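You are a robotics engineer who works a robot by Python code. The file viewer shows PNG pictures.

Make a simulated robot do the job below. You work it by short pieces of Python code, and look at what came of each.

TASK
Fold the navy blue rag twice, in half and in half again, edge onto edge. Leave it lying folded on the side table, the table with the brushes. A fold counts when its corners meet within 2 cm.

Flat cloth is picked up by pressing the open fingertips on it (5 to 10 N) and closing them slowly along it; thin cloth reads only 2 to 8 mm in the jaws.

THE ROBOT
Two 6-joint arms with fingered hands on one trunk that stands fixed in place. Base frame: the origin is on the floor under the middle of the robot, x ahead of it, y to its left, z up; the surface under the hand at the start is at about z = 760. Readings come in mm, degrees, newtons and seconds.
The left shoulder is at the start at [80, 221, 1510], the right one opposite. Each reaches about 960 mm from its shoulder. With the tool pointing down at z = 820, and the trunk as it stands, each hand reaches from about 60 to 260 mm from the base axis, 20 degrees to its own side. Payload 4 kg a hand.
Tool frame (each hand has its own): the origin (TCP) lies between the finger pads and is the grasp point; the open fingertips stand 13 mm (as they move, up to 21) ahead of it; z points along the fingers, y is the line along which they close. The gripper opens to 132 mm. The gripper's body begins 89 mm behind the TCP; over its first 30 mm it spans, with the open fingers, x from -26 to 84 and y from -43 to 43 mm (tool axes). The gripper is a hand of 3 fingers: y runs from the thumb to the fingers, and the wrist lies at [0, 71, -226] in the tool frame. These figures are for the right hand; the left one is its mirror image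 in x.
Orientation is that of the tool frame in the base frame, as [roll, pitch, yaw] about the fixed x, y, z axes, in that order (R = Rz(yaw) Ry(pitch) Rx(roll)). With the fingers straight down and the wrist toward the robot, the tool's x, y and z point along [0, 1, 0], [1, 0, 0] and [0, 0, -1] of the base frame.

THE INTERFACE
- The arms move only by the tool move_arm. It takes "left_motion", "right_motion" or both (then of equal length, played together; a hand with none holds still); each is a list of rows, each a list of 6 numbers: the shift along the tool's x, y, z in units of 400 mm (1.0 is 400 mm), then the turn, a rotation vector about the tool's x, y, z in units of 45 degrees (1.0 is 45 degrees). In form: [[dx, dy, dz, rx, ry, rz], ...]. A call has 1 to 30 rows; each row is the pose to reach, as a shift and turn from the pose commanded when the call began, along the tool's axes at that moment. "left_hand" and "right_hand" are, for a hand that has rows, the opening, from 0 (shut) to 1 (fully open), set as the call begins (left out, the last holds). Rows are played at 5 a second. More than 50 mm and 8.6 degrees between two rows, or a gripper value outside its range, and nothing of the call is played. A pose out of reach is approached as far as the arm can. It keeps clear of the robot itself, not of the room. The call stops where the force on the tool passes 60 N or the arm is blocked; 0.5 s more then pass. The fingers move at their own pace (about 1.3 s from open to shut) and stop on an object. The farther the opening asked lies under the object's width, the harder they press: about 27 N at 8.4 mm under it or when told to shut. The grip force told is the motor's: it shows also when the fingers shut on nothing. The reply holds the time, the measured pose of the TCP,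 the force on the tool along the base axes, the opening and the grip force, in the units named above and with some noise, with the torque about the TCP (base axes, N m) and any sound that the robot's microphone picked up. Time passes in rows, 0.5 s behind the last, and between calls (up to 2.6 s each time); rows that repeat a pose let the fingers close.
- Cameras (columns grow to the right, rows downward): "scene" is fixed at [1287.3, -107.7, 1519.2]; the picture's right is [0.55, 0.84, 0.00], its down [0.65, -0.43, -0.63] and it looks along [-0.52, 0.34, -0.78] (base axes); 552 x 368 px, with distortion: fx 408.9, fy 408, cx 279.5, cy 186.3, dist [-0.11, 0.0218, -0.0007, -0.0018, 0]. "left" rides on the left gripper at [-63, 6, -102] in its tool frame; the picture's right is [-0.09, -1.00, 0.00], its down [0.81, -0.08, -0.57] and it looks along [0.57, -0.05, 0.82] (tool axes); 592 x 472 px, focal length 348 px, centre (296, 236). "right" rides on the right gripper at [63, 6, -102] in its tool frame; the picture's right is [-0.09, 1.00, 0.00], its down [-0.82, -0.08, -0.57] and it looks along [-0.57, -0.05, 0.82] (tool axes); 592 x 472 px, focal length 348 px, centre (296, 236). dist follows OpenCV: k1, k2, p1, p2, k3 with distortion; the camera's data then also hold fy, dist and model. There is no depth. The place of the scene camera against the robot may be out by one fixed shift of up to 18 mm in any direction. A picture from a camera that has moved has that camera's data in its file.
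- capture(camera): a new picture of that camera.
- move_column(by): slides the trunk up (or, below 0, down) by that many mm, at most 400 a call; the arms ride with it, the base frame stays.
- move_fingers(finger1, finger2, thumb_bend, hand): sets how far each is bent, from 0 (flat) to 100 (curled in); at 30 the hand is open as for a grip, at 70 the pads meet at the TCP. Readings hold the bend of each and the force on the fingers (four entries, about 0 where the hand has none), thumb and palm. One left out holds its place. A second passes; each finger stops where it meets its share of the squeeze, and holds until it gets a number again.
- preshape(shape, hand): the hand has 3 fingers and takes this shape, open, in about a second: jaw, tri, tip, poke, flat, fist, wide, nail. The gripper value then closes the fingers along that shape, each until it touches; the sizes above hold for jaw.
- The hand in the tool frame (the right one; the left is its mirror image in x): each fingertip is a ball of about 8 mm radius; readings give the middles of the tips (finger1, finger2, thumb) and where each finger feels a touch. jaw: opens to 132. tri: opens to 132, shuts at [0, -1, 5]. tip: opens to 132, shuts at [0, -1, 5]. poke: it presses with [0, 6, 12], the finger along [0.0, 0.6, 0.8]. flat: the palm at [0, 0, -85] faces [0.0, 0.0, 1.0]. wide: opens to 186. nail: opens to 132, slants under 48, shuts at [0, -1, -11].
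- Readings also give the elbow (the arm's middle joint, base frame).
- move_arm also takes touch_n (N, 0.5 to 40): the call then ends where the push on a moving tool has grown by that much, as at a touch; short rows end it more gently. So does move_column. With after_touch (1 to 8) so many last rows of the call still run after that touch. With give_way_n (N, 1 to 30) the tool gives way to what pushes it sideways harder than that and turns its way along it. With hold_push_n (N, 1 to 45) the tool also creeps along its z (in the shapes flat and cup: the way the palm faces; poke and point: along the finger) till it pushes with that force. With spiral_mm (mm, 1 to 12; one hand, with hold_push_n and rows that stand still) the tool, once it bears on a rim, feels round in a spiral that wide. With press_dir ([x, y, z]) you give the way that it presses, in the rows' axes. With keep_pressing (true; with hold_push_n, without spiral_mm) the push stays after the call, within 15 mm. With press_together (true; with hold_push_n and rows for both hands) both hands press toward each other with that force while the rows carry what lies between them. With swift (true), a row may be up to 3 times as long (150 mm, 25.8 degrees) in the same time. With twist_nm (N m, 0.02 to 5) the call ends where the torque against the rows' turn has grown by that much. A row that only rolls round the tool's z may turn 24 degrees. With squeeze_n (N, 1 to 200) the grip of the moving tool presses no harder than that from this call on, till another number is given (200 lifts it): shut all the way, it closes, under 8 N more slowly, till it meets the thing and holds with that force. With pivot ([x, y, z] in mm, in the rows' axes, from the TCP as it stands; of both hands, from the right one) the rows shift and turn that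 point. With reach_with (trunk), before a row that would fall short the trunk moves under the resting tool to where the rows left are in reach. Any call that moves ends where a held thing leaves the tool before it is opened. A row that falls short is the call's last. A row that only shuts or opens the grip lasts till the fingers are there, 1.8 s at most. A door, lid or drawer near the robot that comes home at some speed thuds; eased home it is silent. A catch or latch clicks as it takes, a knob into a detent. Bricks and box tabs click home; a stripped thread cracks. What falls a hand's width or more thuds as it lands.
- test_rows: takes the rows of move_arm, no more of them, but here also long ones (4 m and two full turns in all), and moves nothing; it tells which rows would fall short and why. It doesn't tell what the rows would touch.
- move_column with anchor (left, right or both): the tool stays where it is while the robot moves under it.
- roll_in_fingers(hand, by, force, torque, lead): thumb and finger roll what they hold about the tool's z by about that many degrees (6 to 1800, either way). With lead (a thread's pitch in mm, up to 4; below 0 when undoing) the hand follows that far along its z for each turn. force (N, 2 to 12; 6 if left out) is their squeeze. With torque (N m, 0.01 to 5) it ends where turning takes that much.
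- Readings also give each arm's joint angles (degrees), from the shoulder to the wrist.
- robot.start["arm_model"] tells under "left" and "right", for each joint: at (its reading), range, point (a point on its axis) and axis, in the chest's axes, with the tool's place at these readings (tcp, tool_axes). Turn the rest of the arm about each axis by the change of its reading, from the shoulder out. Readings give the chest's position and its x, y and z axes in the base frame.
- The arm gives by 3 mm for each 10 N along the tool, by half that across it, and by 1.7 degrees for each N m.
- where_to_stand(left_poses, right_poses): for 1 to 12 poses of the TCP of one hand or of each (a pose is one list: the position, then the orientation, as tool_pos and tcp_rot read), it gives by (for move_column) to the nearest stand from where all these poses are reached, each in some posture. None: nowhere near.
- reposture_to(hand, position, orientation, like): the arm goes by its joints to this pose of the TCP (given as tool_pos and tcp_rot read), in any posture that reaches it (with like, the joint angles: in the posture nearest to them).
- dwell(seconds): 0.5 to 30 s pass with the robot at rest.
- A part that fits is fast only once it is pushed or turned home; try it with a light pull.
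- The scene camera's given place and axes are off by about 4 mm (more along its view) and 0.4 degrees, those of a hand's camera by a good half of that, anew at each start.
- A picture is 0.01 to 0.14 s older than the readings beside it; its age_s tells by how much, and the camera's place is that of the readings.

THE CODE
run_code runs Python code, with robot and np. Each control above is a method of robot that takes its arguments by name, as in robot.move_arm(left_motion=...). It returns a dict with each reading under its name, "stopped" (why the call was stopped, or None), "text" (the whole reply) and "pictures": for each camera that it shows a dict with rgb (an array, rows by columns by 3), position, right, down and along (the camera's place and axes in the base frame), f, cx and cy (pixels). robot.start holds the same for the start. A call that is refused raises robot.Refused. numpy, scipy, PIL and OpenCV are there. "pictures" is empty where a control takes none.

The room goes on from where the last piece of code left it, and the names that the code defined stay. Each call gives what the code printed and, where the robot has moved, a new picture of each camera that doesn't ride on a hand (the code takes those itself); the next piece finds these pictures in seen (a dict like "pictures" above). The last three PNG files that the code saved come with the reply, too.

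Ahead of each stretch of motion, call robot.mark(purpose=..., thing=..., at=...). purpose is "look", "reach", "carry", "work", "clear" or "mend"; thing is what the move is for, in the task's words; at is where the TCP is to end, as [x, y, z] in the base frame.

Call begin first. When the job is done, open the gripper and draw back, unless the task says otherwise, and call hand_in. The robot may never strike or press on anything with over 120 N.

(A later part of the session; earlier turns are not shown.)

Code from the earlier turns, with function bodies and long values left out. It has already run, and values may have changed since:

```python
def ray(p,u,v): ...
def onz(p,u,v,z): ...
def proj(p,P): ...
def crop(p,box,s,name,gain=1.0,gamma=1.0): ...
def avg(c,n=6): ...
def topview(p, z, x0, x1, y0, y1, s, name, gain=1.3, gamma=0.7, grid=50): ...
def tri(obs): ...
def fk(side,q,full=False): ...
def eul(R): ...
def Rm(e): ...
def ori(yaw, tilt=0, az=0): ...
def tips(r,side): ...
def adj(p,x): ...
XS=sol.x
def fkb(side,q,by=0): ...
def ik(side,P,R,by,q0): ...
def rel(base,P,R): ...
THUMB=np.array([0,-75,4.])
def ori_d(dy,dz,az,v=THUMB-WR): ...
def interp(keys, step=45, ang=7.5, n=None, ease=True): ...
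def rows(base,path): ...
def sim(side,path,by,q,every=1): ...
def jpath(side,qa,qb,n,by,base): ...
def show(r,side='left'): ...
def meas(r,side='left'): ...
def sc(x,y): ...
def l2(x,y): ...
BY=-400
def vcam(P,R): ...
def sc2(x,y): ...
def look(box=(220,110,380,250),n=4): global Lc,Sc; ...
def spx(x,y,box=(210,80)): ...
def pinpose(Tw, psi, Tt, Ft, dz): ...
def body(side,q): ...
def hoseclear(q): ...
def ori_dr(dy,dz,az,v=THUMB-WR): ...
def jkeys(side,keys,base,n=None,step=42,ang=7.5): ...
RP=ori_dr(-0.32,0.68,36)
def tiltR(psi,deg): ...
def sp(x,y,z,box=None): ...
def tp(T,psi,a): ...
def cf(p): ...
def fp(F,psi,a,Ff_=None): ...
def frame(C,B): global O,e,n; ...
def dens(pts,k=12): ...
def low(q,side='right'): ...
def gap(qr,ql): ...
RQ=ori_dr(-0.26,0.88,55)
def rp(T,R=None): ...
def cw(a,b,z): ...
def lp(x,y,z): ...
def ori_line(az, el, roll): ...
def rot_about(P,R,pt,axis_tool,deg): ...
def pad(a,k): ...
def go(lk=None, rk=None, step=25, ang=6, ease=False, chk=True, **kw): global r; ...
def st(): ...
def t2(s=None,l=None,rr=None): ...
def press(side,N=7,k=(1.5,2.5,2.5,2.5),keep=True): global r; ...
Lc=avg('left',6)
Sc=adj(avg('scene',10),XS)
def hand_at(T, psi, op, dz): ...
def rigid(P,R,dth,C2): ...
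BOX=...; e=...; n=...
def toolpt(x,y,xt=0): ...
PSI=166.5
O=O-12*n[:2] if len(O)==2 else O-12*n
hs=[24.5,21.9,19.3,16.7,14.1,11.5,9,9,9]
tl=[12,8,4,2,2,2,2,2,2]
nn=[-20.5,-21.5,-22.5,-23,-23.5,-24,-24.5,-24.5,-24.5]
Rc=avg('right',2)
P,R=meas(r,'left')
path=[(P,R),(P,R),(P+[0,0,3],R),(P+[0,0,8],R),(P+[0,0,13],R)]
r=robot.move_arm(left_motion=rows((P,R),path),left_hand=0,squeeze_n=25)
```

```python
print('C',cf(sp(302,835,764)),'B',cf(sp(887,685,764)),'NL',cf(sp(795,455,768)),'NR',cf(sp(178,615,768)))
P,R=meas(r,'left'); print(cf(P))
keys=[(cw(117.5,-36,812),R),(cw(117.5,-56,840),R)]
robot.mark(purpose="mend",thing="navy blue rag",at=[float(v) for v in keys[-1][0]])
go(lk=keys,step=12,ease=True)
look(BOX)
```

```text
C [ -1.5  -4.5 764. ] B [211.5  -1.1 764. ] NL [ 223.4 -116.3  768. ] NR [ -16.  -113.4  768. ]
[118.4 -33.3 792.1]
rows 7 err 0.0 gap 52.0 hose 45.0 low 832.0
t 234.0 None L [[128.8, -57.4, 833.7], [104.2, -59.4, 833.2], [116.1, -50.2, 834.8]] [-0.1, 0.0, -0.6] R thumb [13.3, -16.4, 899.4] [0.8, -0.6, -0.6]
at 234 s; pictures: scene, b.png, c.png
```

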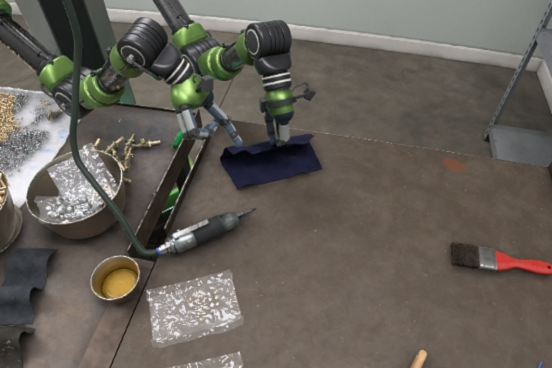

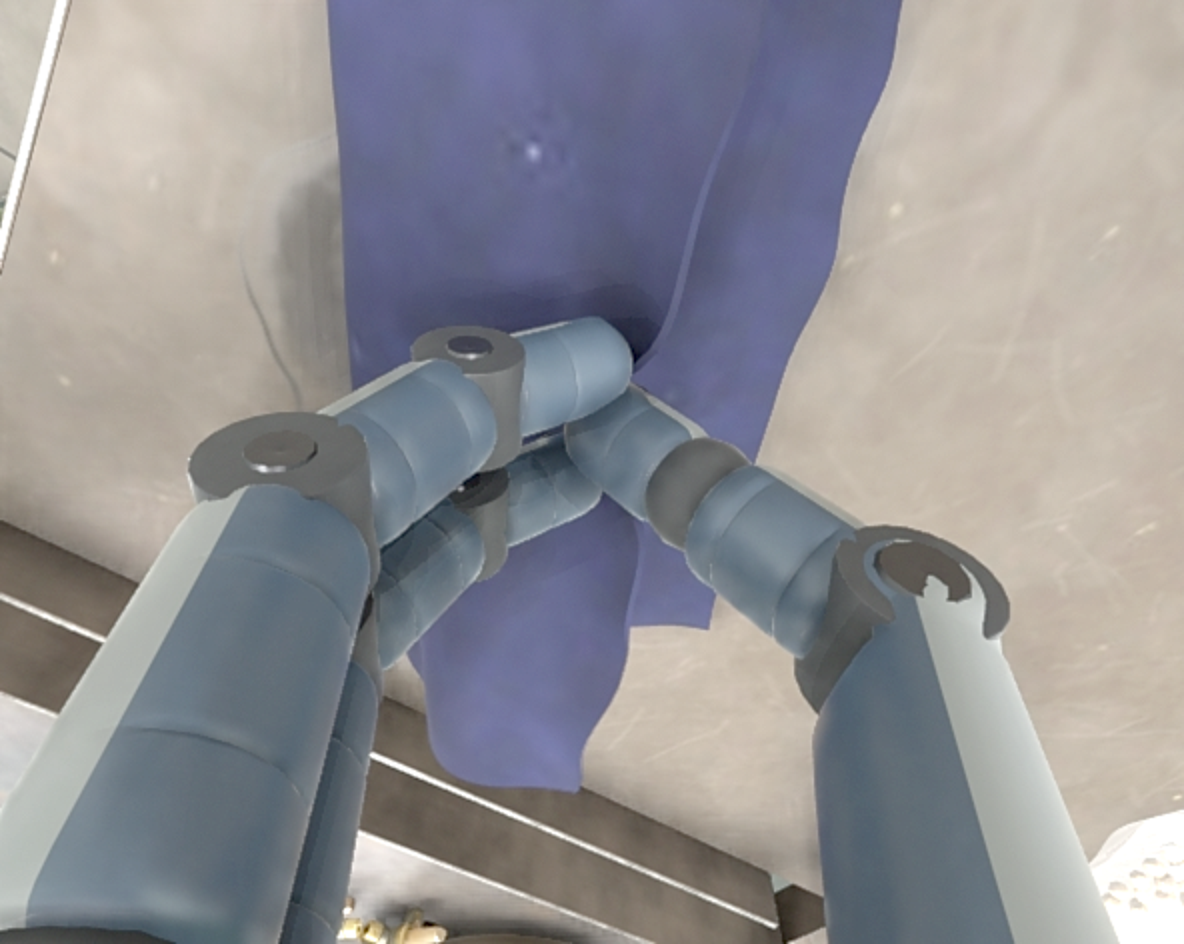

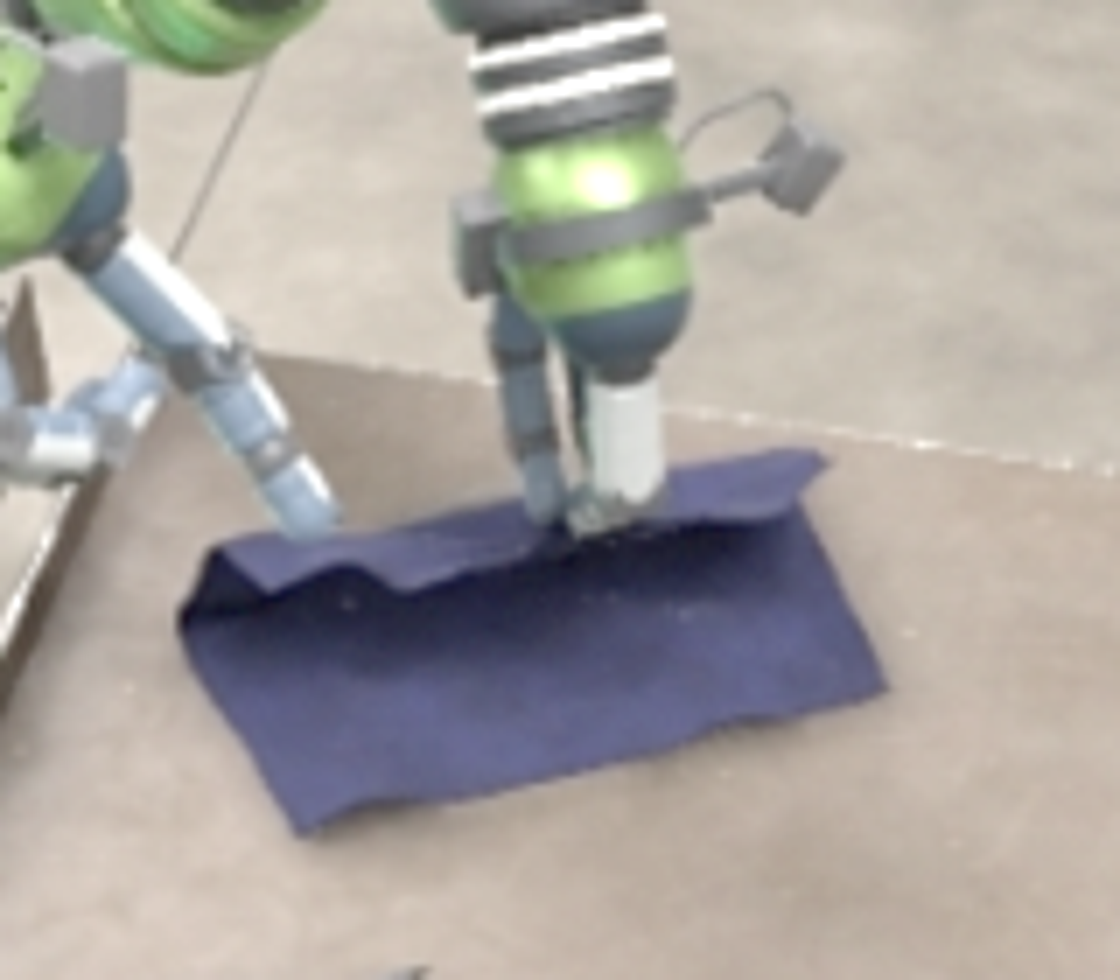

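```python
R=tiltR(PSI,0)
keys=[(cw(117.5,-80,859),R),(cw(117.5,-108,874),R)]
robot.mark(purpose="mend",thing="navy blue rag",at=[float(v) for v in keys[-1][0]])
go(lk=keys,step=12,ease=True)
look(BOX)
```

```text
rows 8 err 0.0 gap 65.0 hose 45.0 low 832.0
t 236.1 None L [[130.6, -110.5, 869.4], [104.9, -111.1, 869.0], [117.8, -103.4, 870.8]] [-0.1, 0.4, 0.3] R thumb [13.3, -16.4, 899.4] [-0.7, 0.1, 0.5]
at 236 s; pictures: scene, b.png, c.png
```

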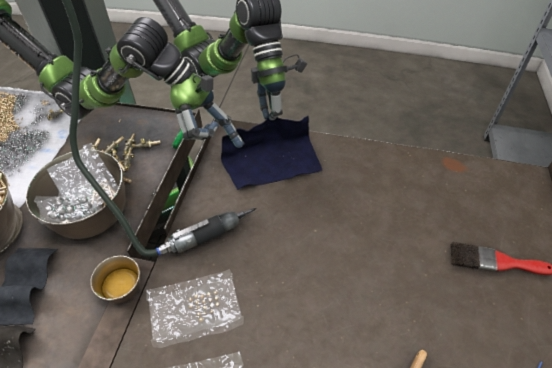

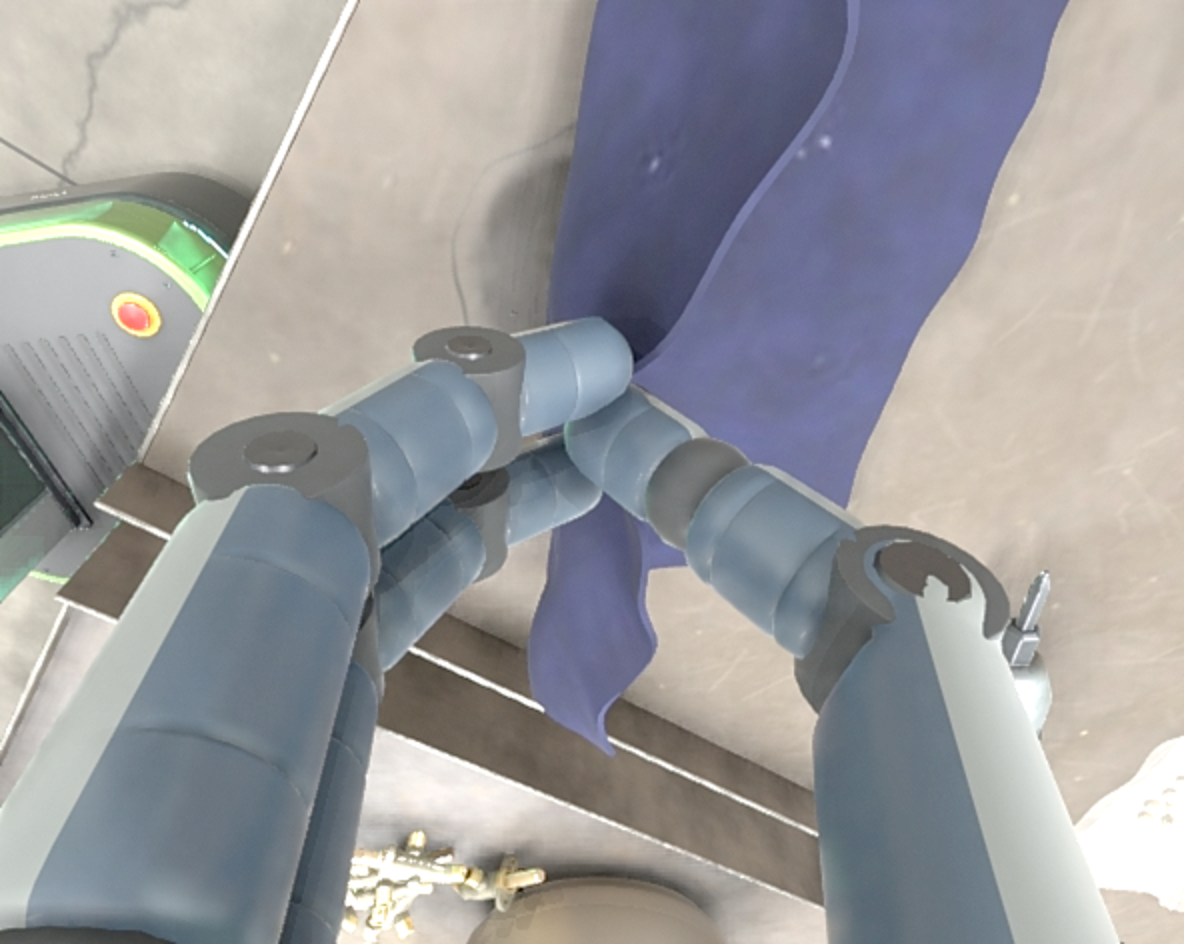

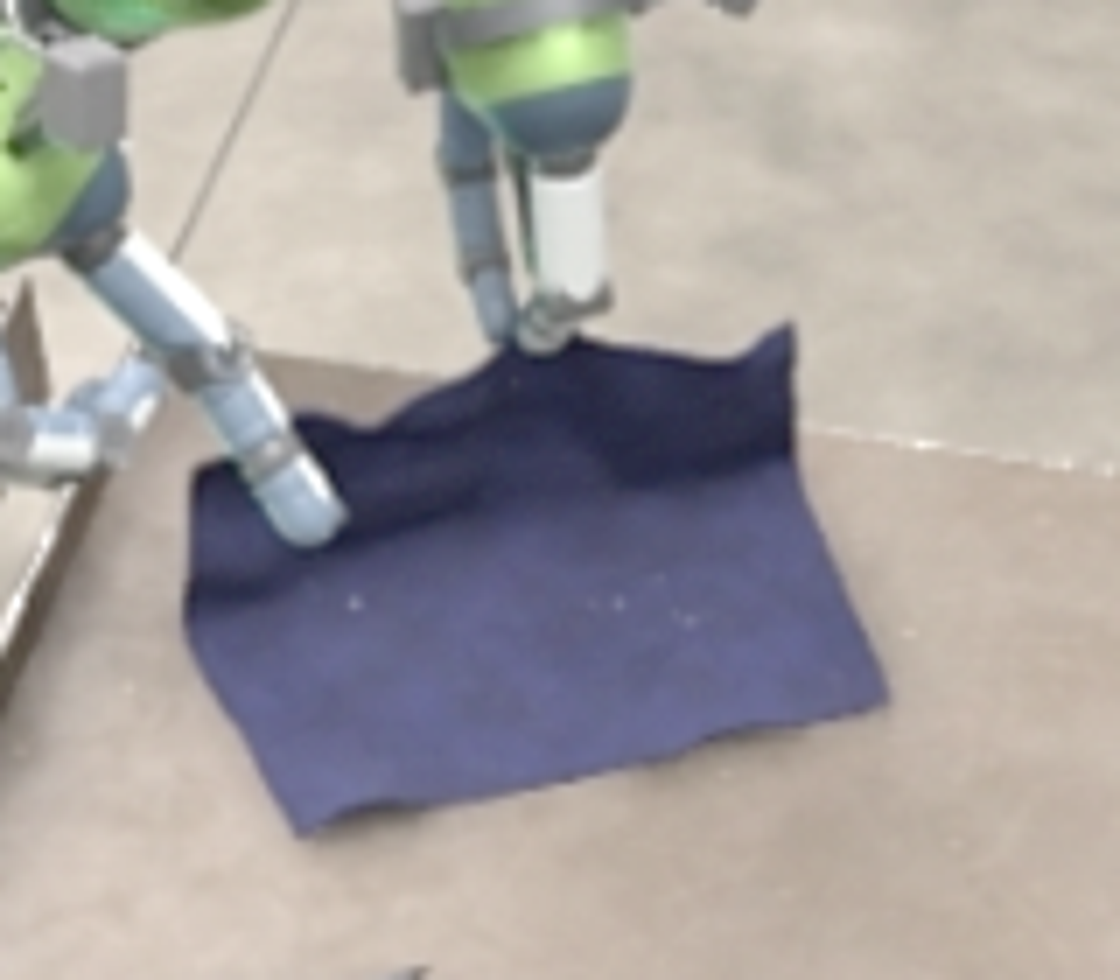

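```python
S2=adj(avg('scene',10),XS); crop(S2,(212,105,332,195),10,'a.png',2.2,0.6)
Rc=avg('right',2); crop(Rc,(0,150,300,472),3,'b.png',1.25,0.62)
```

```text
at 236 s; pictures: a.png, b.png
```

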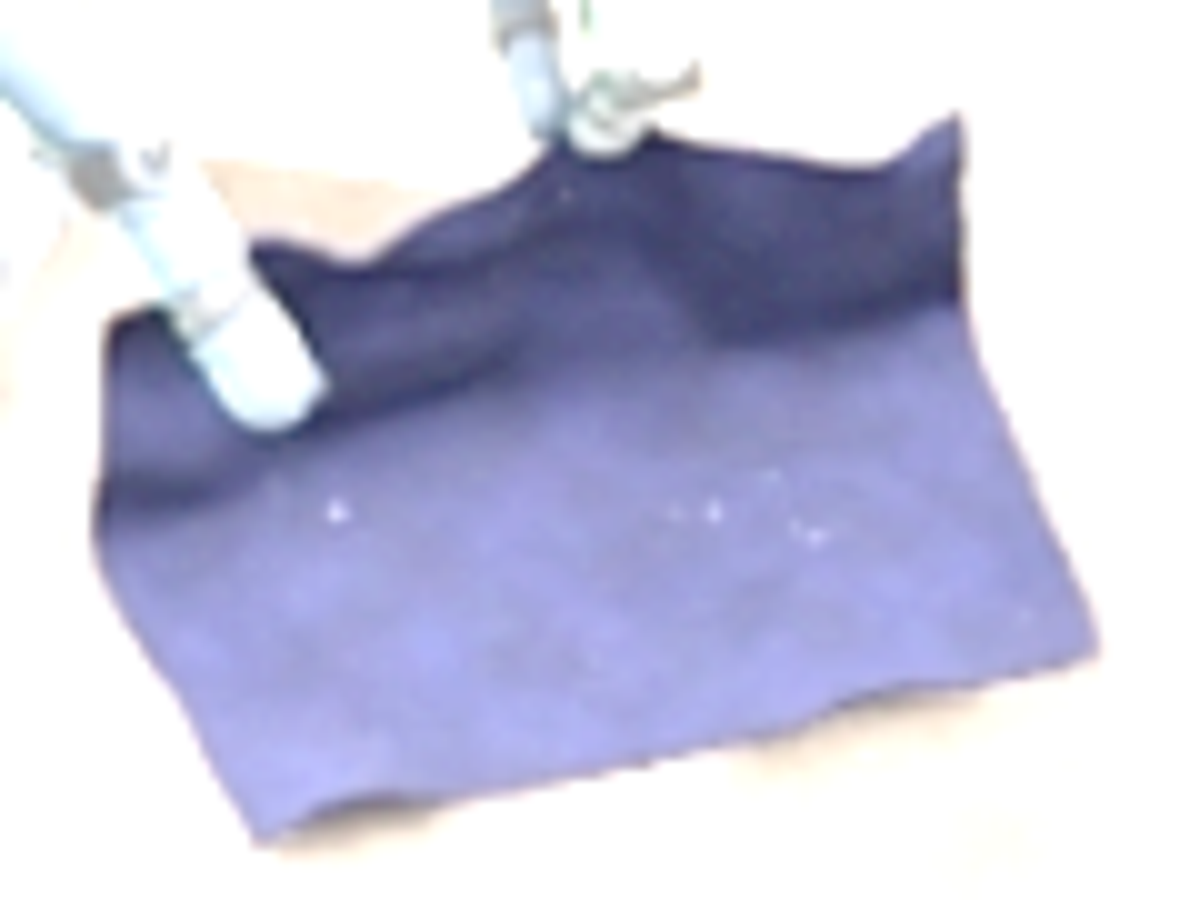

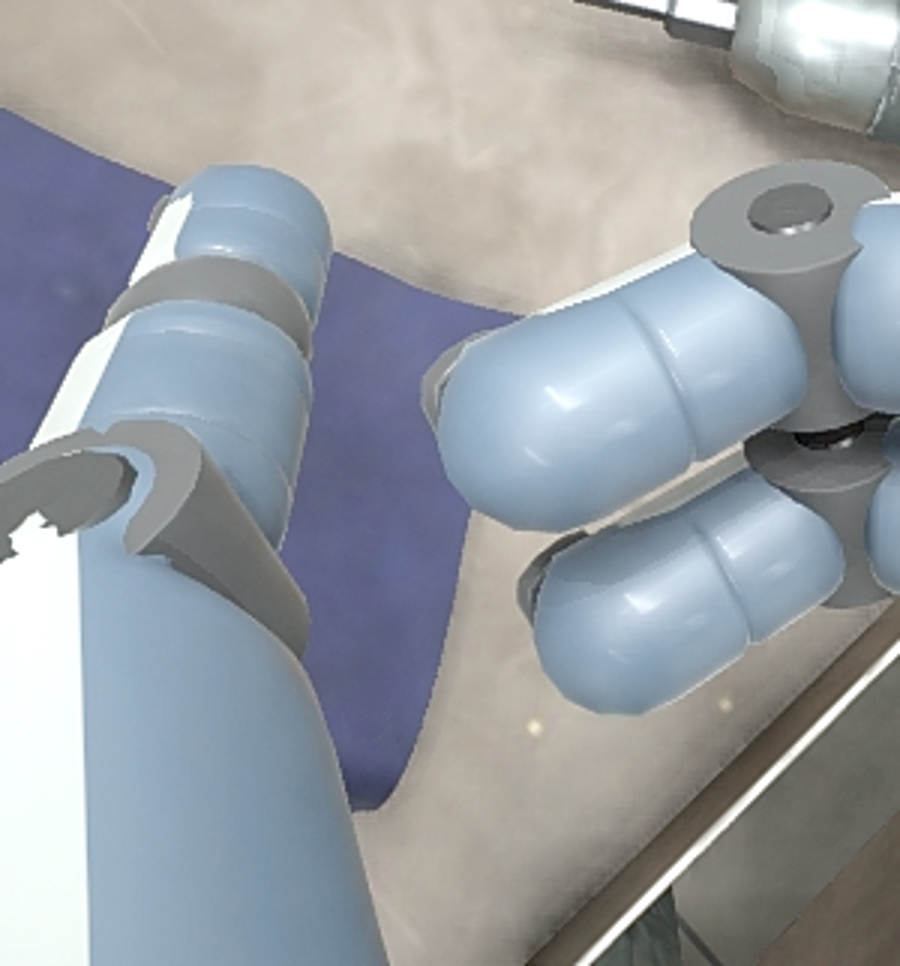

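```python
print('C',cf(sp(302,835,764)),'B',cf(sp(889,700,764)))
R=tiltR(PSI,0)
keys=[(cw(117.5,-70,868),R),(cw(117.5,-40,845),R),(cw(117.5,-20,818),R)]
robot.mark(purpose="work",thing="navy blue rag",at=[float(v) for v in keys[-1][0]])
go(lk=keys,step=12,ease=True)
look(BOX)
```

```text
C [ -1.5  -4.5 764. ] B [209.3   5.6 764. ]
rows 12 err 0.0 gap 54.0 hose 45.0 low 832.0
t 239.0 None L [[131.4, -23.1, 815.6], [105.7, -23.6, 815.2], [118.6, -16.0, 817.0]] [0.2, 0.0, 0.7] R thumb [13.3, -16.4, 899.4] [-0.8, -1.5, 0.4]
at 239 s; pictures: scene, b.png, c.png
```

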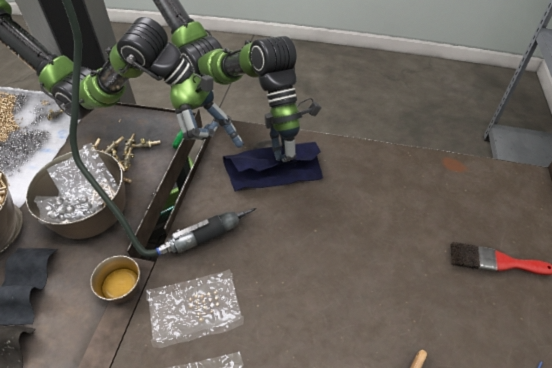

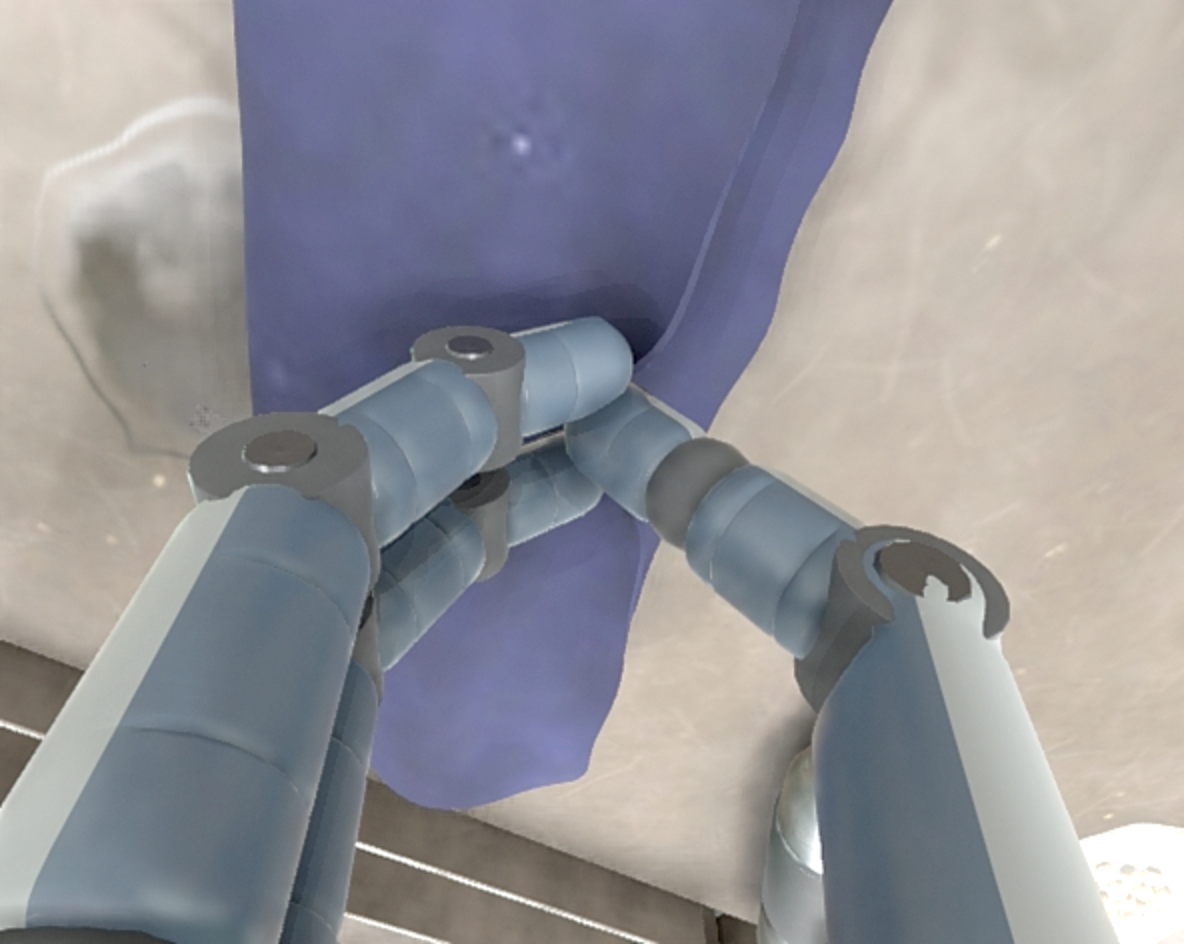

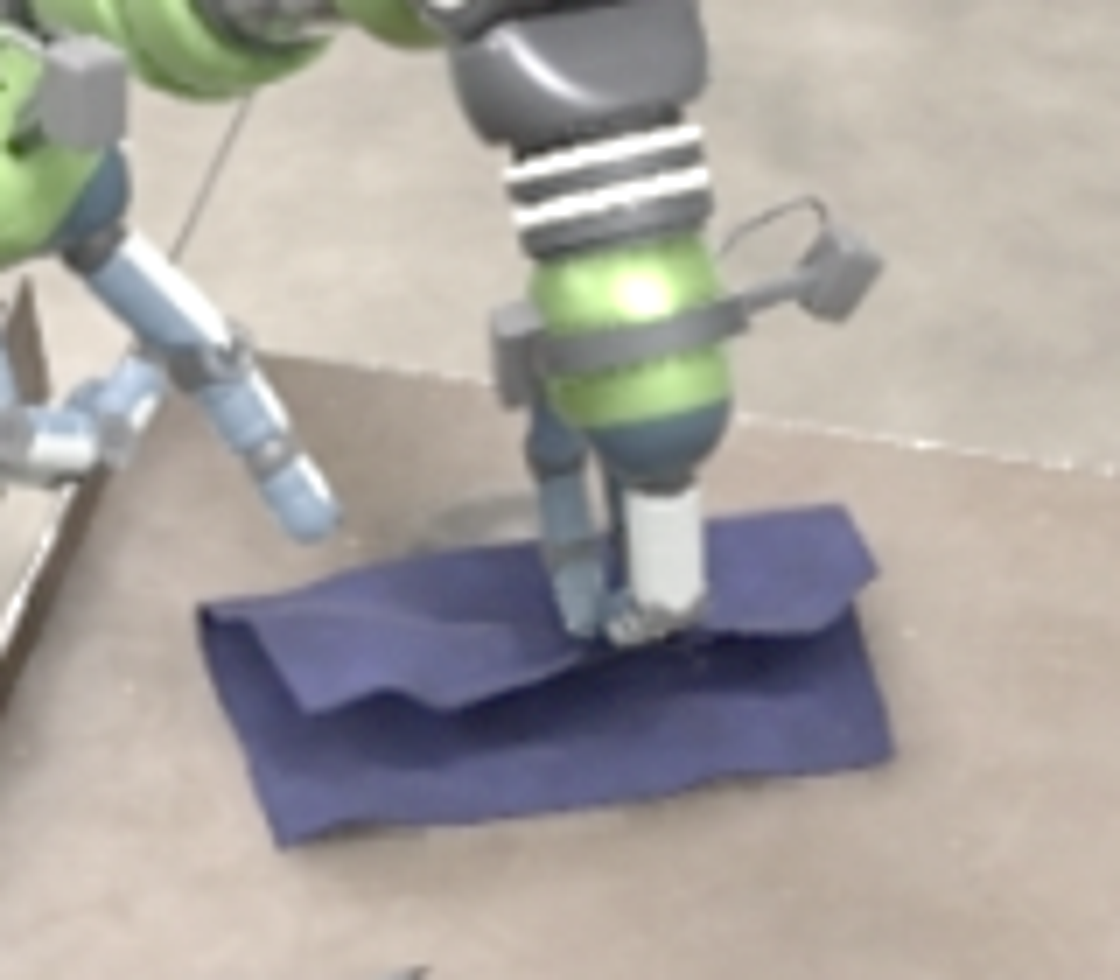

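```python
Cn=sp(281,848,764); Bn=sp(893,760,764); print(Cn,Bn,cf(Cn),cf(Bn),np.degrees(np.arctan2(*(Bn-Cn)[1::-1])))
for z in (770,780,790): print(z,'NL',cf(sp(838,505,z)),'NR',cf(sp(200,608,z)))
for z in (790,800,810): print(z,'A',cf(sp(878,572,z)),'D',cf(sp(305,712,z)),lp(586,775,z))
print('D',t2((305,712),(586,775)))
for p in [(236,0),(245,200),(252,410)]: print('nose',lp(*p,778))
for p in [(892,0),(850,120),(800,230),(770,330),(710,430),(655,550)]: print('bottom',lp(*p,764))
for p in [(800,0),(745,150),(700,260),(665,340)]: print('top',lp(*p,808))
print('speck',lp(521,145,803))
```

```text
[745.9 143.7 764. ] [826.9 339.4 764. ] [ -9.6  -1.5 764. ] [199.6  31.5 764. ] 67.51539395912957
770 NL [227.3 -84.5 770. ] NR [  -8.  -112.2  770. ]
780 NL [222.8 -75.4 780. ] NR [  -9.4 -102.8  780. ]
790 NL [218.2 -66.3 790. ] NR [-10.9 -93.3 790. ]
790 A [218.5 -30.7 790. ] D [ 10.3 -34.7 790. ] [-31.5  -9.1 790. ]
800 A [214.  -22.1 800. ] D [  8.5 -26.1 800. ] [-15.2 -10.5 800. ]
810 A [209.3 -13.5 810. ] D [  6.8 -17.4 810. ] [  1.  -11.9 810. ]
D ([6.3, -13.0, 814.0], 0.8)
nose [174.  -87.3 778. ]
nose [140.9 -91.9 778. ]
nose [ 92.5 -99.3 778. ]
bottom [184.9  28.9 764. ]
bottom [164.4  27.3 764. ]
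bottom [141.9  22.9 764. ]
bottom [118.  22. 764.]
bottom [ 88.8  13.  764. ]
bottom [ 45.8   4.6 764. ]
top [1.829e+02 8.000e-01 8.080e+02]
top [163.8  -2.5 808. ]
top [146.8  -6.2 808. ]
top [132.3  -9.7 808. ]
speck [160.5 -36.3 803. ]
at 239 s; pictures: none, as the robot has not moved
```

```python
def edge_scene(xs,y0,y1,img=None,box=BOX):
    # sub-pixel top outline of the rag in the scene picture; xs,y0,y1 in crop px
    S=Sc if img is None else img
    a=S['rgb'].astype(float); b=a[...,2]-a[...,0]; out=[]
    for x in xs:
        u=int(round(box[0]+x/7-0.5)); v0=int(box[1]+y0/7); v1=int(box[1]+y1/7)
        col=a[v0:v1+1,u,0]; hi=np.median(col[:3]); lo=np.min(col[-4:]); th=(hi+lo)/2
        i=np.argmax(col<th); v=v0+i-1+(col[i-1]-th)/(col[i-1]-col[i]); out.append((u,v))
    return out
print(Sc['rgb'].dtype,Sc['rgb'].shape, spx(0,0,BOX[:2]))
for u,v in edge_scene([720,750,780,810],470,560)+edge_scene([380,420,460,500],520,600):
    print(u,round(v,2),[cf(onz(Sc,u,v,z)).tolist() for z in (768,780,792)])
for p in [(236,0),(245,200),(252,410)]: print('nose',[lp(*p,z).tolist() for z in (768,780,792)])
```

```text
uint8 (368, 552, 3) (194.5, 69.5)
297 143.44 [[183.7, -94.9, 768.0], [178.9, -83.9, 780.0], [174.1, -72.8, 792.0]]
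302 142.79 [[196.8, -92.9, 768.0], [191.8, -81.8, 780.0], [186.8, -70.8, 792.0]]
306 142.3 [[207.2, -91.1, 768.0], [202.1, -80.1, 780.0], [196.9, -69.1, 792.0]]
310 141.95 [[217.5, -88.9, 768.0], [212.2, -77.9, 780.0], [206.9, -66.9, 792.0]]
249 149.75 [[60.4, -114.4, 768.0], [57.5, -103.0, 780.0], [54.7, -91.7, 792.0]]
254 147.56 [[74.7, -117.6, 768.0], [71.6, -106.2, 780.0], [68.6, -94.8, 792.0]]
260 148.0 [[88.6, -111.0, 768.0], [85.4, -99.7, 780.0], [82.1, -88.4, 792.0]]
266 147.31 [[103.8, -108.2, 768.0], [100.3, -96.9, 780.0], [96.8, -85.7, 792.0]]
nose [[173.5, -91.4, 768.0], [174.2, -86.4, 780.0], [174.8, -81.4, 792.0]]
nose [[138.0, -96.4, 768.0], [141.4, -91.0, 780.0], [144.9, -85.6, 792.0]]
nose [[86.3, -104.4, 768.0], [93.7, -98.3, 780.0], [101.2, -92.3, 792.0]]
at 239 s; pictures: none, as the robot has not moved
```

```python
frame(Cn,Bn); print(O,e,PSI)
P,R=meas(r,'left'); print(cf(P))
```

```text
axis 67.5 C [745.9 143.7 764. ] B [826.9 339.4 764. ] [211.8  -0.  764. ]
[745.9 143.7 764. ] [0.38243519 0.92398232 0.        ] 166.5
[123.7 -39.2 820.5]
at 239 s; pictures: none, as the robot has not moved
```

```python
PSI=157.5; R=tiltR(PSI,0)
keys=[(cw(120,-31,803),tiltR(161,0)),(cw(117.5,-22,793),R),(cw(117,-8,791),R)]
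robot.mark(purpose="work",thing="navy blue rag",at=[float(v) for v in keys[-1][0]])
go(lk=keys,step=7,ease=True)
look(BOX)
```

```text
rows 10 err 0.0 gap 45.0 hose 45.0 low 832.0
t 241.4 None L [[129.1, -10.5, 784.0], [103.4, -11.1, 783.8], [116.3, -3.4, 785.5]] [-0.1, -0.2, -0.9] R thumb [20.3, -18.3, 899.3] [0.4, -0.3, 0.0]
at 241 s; pictures: scene, b.png, c.png
```

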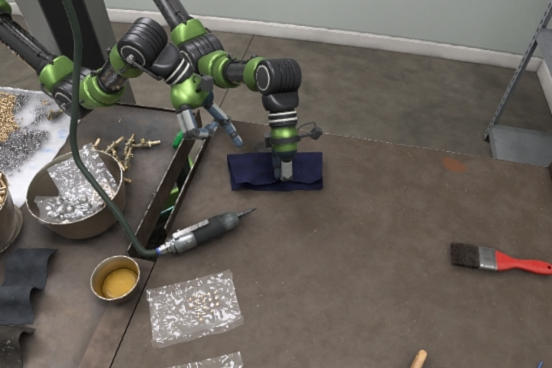

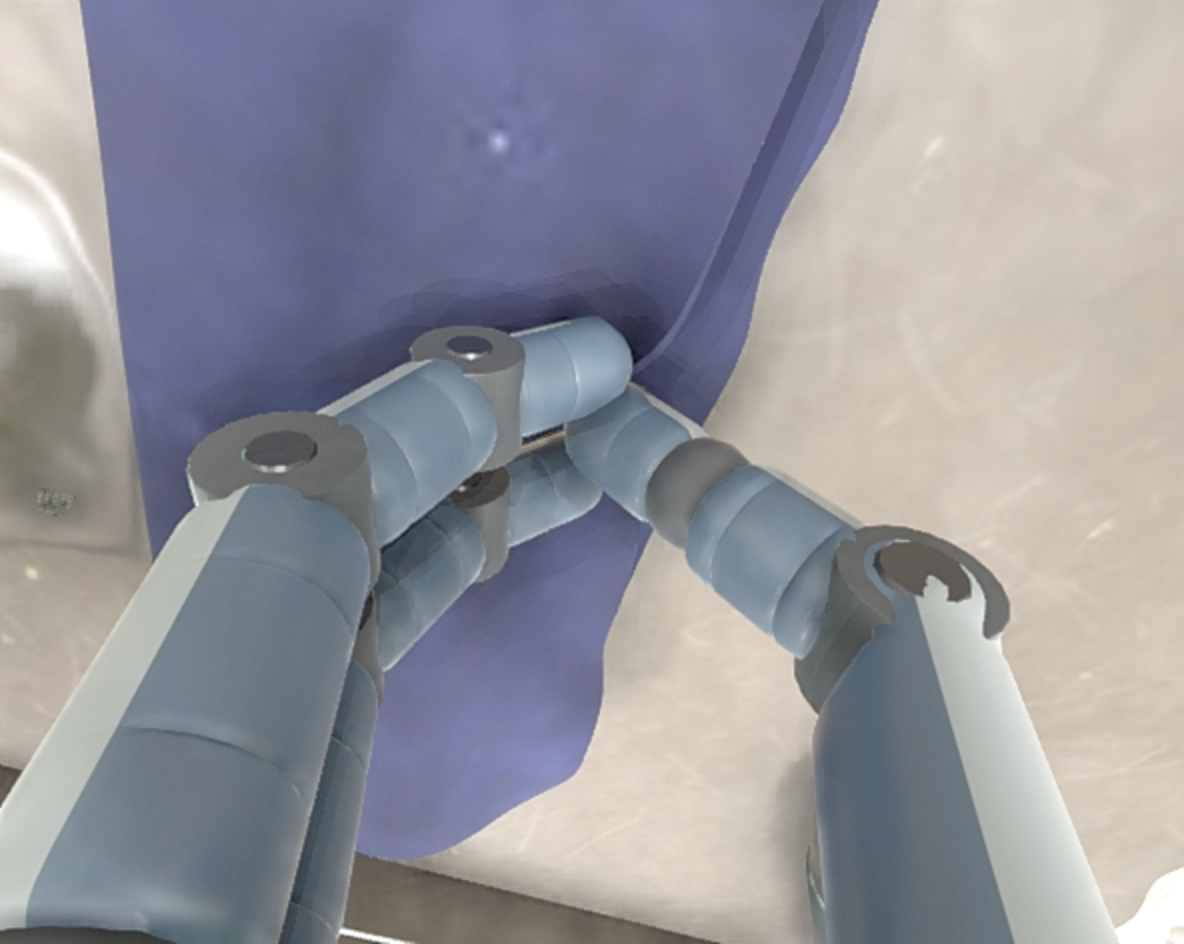

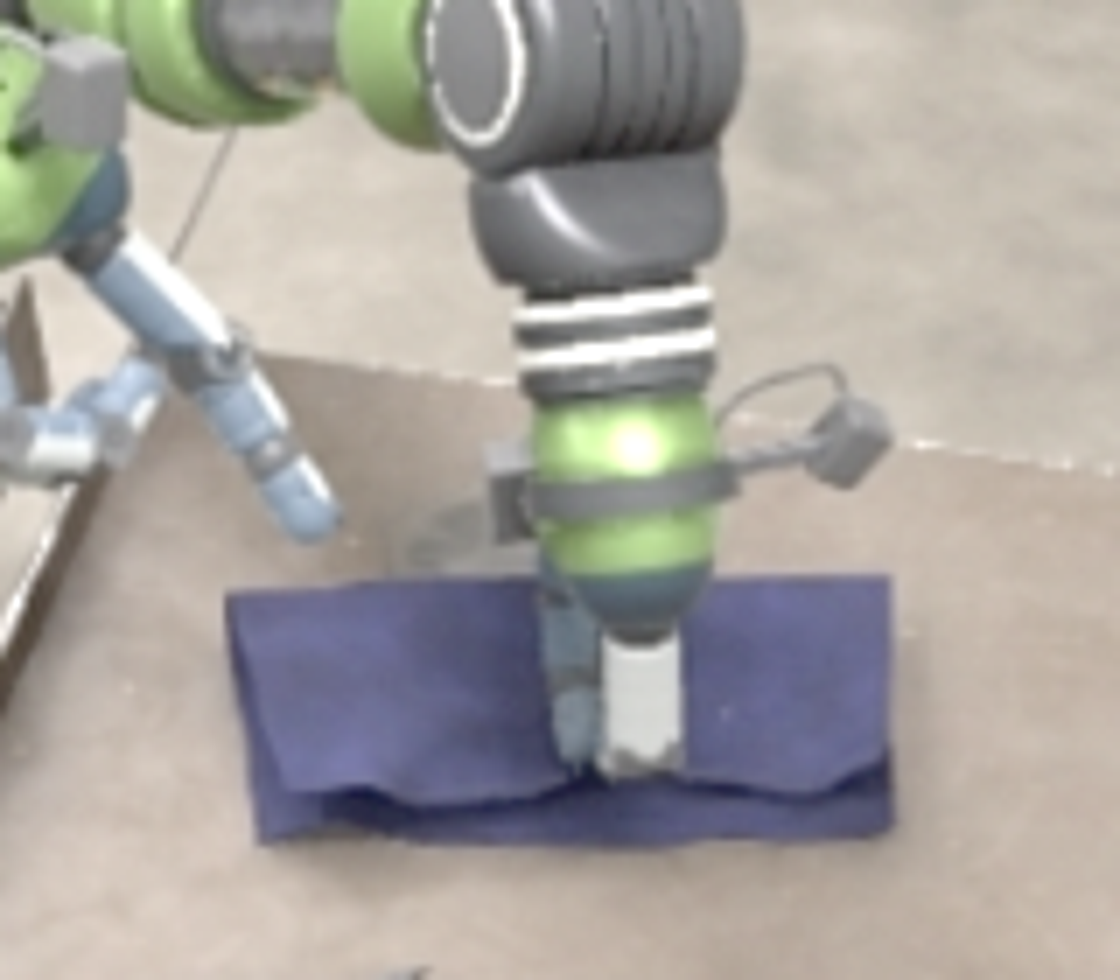

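```python
Cn=sp(259,846,764); Bn=sp(894,833,764); frame(Cn,Bn)
P,R=meas(r,'left'); print('tcp',cf(P))
for z in (770,780,790): print(z,'NL',cf(sp(889,576,z)),'NR',cf(sp(226,594,z)))
for z in (775,785,795): print(z,'A',cf(sp(888,757,z)),'D',cf(sp(293,793,z)),lp(580,770,z))
print('D',t2((293,793),(580,770)),'speck',t2((726,712),(497,141)))
for p in [(82,0),(108,250),(150,550)]: print('nose',lp(*p,778))
for p in [(880,0),(835,130),(780,230),(750,330),(710,420),(650,530)]: print('bottom',lp(*p,764))
for p in [(822,0),(760,150),(705,270),(670,335)]: print('top',lp(*p,778))
for p in [(830,792),(790,793),(740,785),(540,793),(440,805),(410,803),(365,785)]: print('top s',cf(sp(*p,778)))
Rc=avg('right',2); crop(Rc,(0,150,300,472),3,'a.png',1.25,0.62)
```

```text
axis 58.5 C [741.2 137.9 764. ] B [853.  320.2 764. ] [213.9  -0.  764. ]
tcp [121.1 -25.6 789. ]
770 NL [ 222.6 -114.3  770. ] NR [ -16.3 -111.4  770. ]
780 NL [ 220.8 -104.8  780. ] NR [ -14.8 -101.9  780. ]
790 NL [219.1 -95.2 790. ] NR [-13.4 -92.4 790. ]
775 A [213.2 -24.5 775. ] D [ 11.7 -13.8 775. ] [ -0.9   1.6 775. ]
785 A [211.6 -16.  785. ] D [ 12.8  -5.5 785. ] [ 15.  -2. 785.]
795 A [209.9  -7.6 795. ] D [ 13.9   2.7 795. ] [ 30.8  -5.7 795. ]
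D ([13.9, -3.0, 785.8], 1.7) speck ([159.0, -50.7, 770.2], 0.7)
nose [ 163.3 -107.4  778. ]
nose [ 128.2 -108.8  778. ]
nose [  61.2 -109.2  778. ]
bottom [190.7   1.  764. ]
bottom [172.7   2.3 764. ]
bottom [155.4   0.  764. ]
bottom [136.1   2.  764. ]
bottom [115.    1.4 764. ]
bottom [ 82.8  -2.  764. ]
top [187.9 -11.1 778. ]
top [168.6 -12.  778. ]
top [149.3 -13.8 778. ]
top [136.9 -15.8 778. ]
top s [191.7  -7.1 778. ]
top s [178.3  -6.9 778. ]
top s [161.8 -10.9 778. ]
top s [ 94.6  -9.1 778. ]
top s [ 61.2  -4.8 778. ]
top s [ 51.2  -6.  778. ]
top s [ 36.  -14.1 778. ]
at 241 s; pictures: a.png
```

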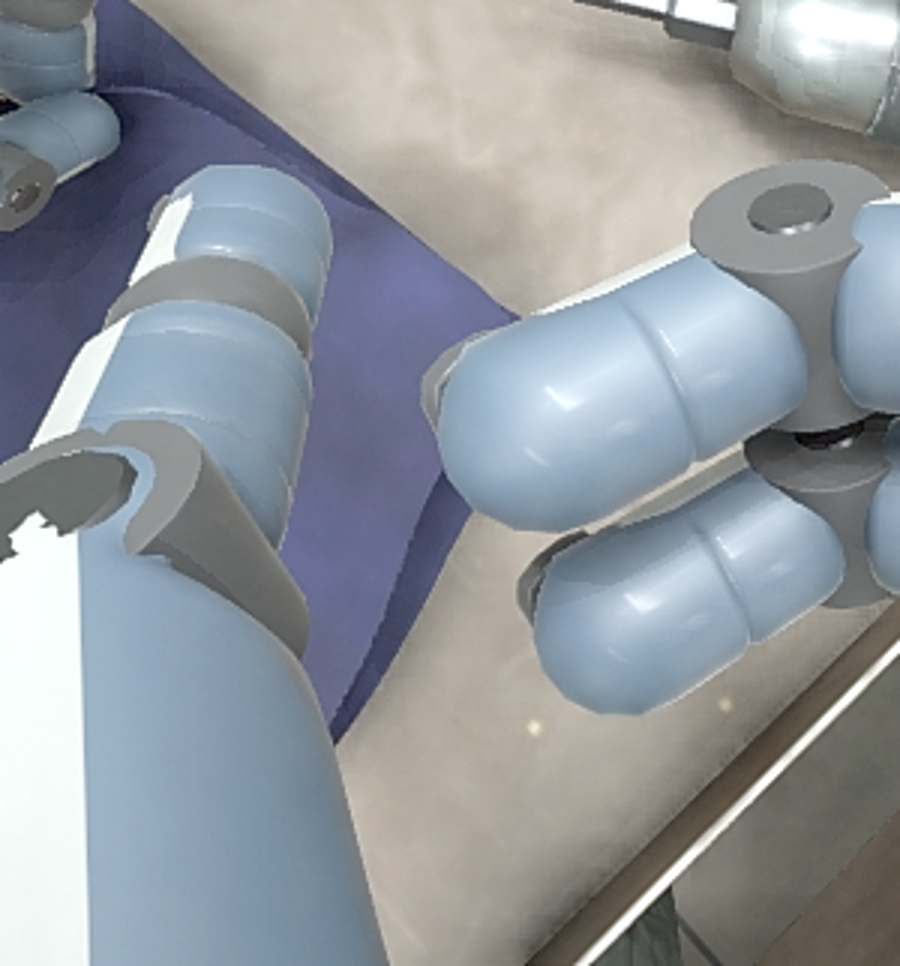

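```python
show(r,'right'); print(THUMB); print(RP.round(2))
```

```text
t 241.4 stopped None
  tool_pos [743.2, 99.1, 926.0]
  tcp_rot [155.0, -41.5, 25.3]
  contact_force [0.4, -0.3, 0.0]
  grip_width 58.0
  finger_force 0.2
  finger forces [0.1, 0.0, 0.0, 0.0, 0.0, 0.1]
  fingertips [[12.0, -21.7, -44.1], [-12.0, -22.1, -43.8], [0.5, -75.4, 4.6]]
  joint angles [-29.1, 48.9, 0.0, 85.5, 12.3, -91.9, 93.4]
  elbow [346.2, -69.2, 889.9]
  tips [[716.5, 128.9, 957.0], [700.4, 121.5, 940.8], [736.8, 169.5, 899.3]] chest [4.5, 1.5, 1110.4]
["left joints allow a turn about the tool's z of: [70.0, -10.0]"]
[  0. -75.   4.]
[[ 0.68  0.13  0.72]
 [ 0.32 -0.94 -0.13]
 [ 0.66  0.32 -0.68]]
at 241 s; pictures: none, as the robot has not moved
```

```python
ql=np.array(r['left_joint angles']); qr0=np.array(r['right_joint angles'])
Rl=tiltR(PSI-4,0); ql2,el2=ik('left',cw(121,-5,789),Rl,BY,ql); print(el2)
KN=np.array([[s,y,z] for s in (-14,14) for y,z in ((36,-20),(36,-50),(10,-10),(-20,-40))])  # curled finger knuckles (approx)
TOOL=np.array([[826,152,783],[823,130,783],[820,108,795],[820,60,795],[820,0,795]])
def evalR(T,R):
    P,_=rp(T,R); q,er=ik('right',P,R,BY,qr0); k=P+KN@R.T
    return round(er,1),gap(q,ql),gap(q,ql2),hoseclear(q)[0],low(q),round(k[:,2].min()),round(np.linalg.norm(k[:,None]-TOOL[None],axis=2).min()),q.round()
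T=cw(93,1,771)
print('RP',evalR(T,RP)); print('RQ',evalR(T,RQ))
for az in (215,225,235):
    for el in (35,45,55):
        for roll in (65,85,105):
            o=evalR(T,ori_line(az,el,roll))
            if o[0]<2: print(az,el,roll,o)
```

```text
3.097431243283915e-13
RP (np.float64(0.0), 9, 7, 99, 847, 798, 42, array([-30.,  52.,   0.,  56.,  12., -66.,  89.]))
RQ (np.float64(4.5), 8, 3, 41, 990, 800, 32, array([-28.,  76.,   0.,  12.,  23., -63.,  87.]))
215 35 65 (np.float64(0.0), 40, 37, 117, 794, 771, 42, array([-30.,  41.,   0.,  67.,  14., -52., 104.]))
215 35 85 (np.float64(0.0), 30, 32, 117, 794, 788, 41, array([-30.,  41.,   0.,  67.,  14., -54.,  84.]))
215 35 105 (np.float64(0.0), 19, 26, 117, 794, 803, 40, array([-30.,  41.,   0.,  67.,  13., -57.,  65.]))
215 45 65 (np.float64(0.0), 30, 27, 104, 832, 783, 42, array([-31.,  49.,   0.,  60.,  12., -61., 107.]))
215 45 85 (np.float64(0.0), 12, 12, 104, 832, 798, 44, array([-31.,  49.,   0.,  60.,  12., -64.,  87.]))
215 45 105 (np.float64(0.0), -2, 4, 104, 832, 813, 42, array([-31.,  49.,   0.,  60.,  11., -66.,  67.]))
215 55 65 (np.float64(0.0), 10, 9, 93, 885, 795, 43, array([-31.,  58.,   0.,  46.,  10., -67., 108.]))
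215 55 85 (np.float64(0.0), -4, -8, 93, 885, 807, 44, array([-31.,  58.,   0.,  46.,  11., -70.,  88.]))
215 55 105 (np.float64(0.0), -21, -18, 93, 885, 820, 44, array([-31.,  58.,   0.,  46.,  10., -72.,  68.]))
225 35 65 (np.float64(0.0), 40, 43, 91, 801, 771, 28, array([-27.,  43.,   0.,  64.,  27., -55.,  88.]))
225 35 85 (np.float64(0.0), 34, 34, 91, 801, 788, 28, array([-27.,  43.,   0.,  64.,  27., -58.,  69.]))
225 35 105 (np.float64(0.0), 24, 28, 91, 801, 803, 31, array([-27.,  43.,   0.,  64.,  25., -60.,  50.]))
225 45 65 (np.float64(0.0), 33, 27, 80, 839, 783, 30, array([-28.,  50.,   0.,  57.,  22., -64.,  93.]))
225 45 85 (np.float64(0.0), 15, 12, 80, 839, 798, 29, array([-28.,  50.,   0.,  57.,  22., -66.,  73.]))
225 45 105 (np.float64(0.0), 2, 6, 80, 839, 813, 36, array([-28.,  50.,   0.,  57.,  20., -69.,  54.]))
225 55 65 (np.float64(0.0), 15, 8, 73, 894, 795, 34, array([-29.,  60.,   0.,  43.,  18., -69.,  95.]))
225 55 85 (np.float64(0.0), -2, -9, 73, 894, 807, 34, array([-29.,  60.,   0.,  43.,  18., -71.,  75.]))
225 55 105 (np.float64(0.0), -18, -17, 73, 894, 820, 38, array([-29.,  60.,   0.,  43.,  17., -74.,  56.]))
235 35 65 (np.float64(0.0), 40, 46, 67, 818, 771, 10, array([-24.,  46.,   0.,  58.,  39., -60.,  74.]))
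235 35 85 (np.float64(0.0), 37, 34, 67, 818, 788, 10, array([-24.,  46.,   0.,  58.,  38., -62.,  55.]))
235 35 105 (np.float64(0.0), 28, 30, 67, 818, 803, 27, array([-24.,  46.,   0.,  58.,  36., -64.,  36.]))
235 45 65 (np.float64(0.0), 35, 26, 57, 855, 783, 19, array([-25.,  53.,   0.,  51.,  31., -67.,  79.]))
235 45 85 (np.float64(0.0), 17, 12, 57, 855, 798, 19, array([-25.,  53.,   0.,  51.,  30., -69.,  60.]))
235 45 105 (np.float64(0.0), 6, 7, 57, 855, 813, 31, array([-25.,  53.,   0.,  51.,  28., -71.,  41.]))
235 55 65 (np.float64(0.0), 18, 6, 52, 914, 795, 27, array([-26.,  63.,   0.,  37.,  25., -70.,  82.]))
235 55 85 (np.float64(0.0), -1, -9, 52, 914, 807, 28, array([-26.,  63.,   0.,  37.,  24., -72.,  62.]))
235 55 105 (np.float64(0.0), -15, -16, 52, 914, 820, 37, array([-26.,  63.,   0.,  37.,  23., -74.,  43.]))
at 241 s; pictures: none, as the robot has not moved
```

```python
RW=ori_line(216,43,76)
print((RW@np.array([0,0,-1.])).round(2),'link dir cf',[round(float((RW@np.array([0,0,-1.]))@v),2) for v in (e,n)])
keys=[rp(cw(55,-2,850),RW),rp(cw(90,8,800),RW),rp(cw(95,1.5,776),RW)]
robot.mark(purpose="reach",thing="navy blue rag",at=[float(v) for v in keys[-1][0]])
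go(rk=keys,step=20,ease=True)
look(BOX); Rc=avg('right',2); crop(Rc,(0,100,300,422),3,'a.png',1.25,0.62)
```

```text
[-0.73  0.11  0.67] link dir cf [-0.29, -0.68]
rows 10 err 0.0 gap 22.0 hose 48.0 low 819.0
t 244.0 None L [[133.3, -29.7, 784.0], [107.8, -26.2, 783.8], [121.8, -20.6, 785.5]] [0.1, -0.3, -0.2] R thumb [97.1, 3.1, 774.8] [0.6, 0.7, -0.3]
at 244 s; pictures: scene, b.png, c.png, a.png
```

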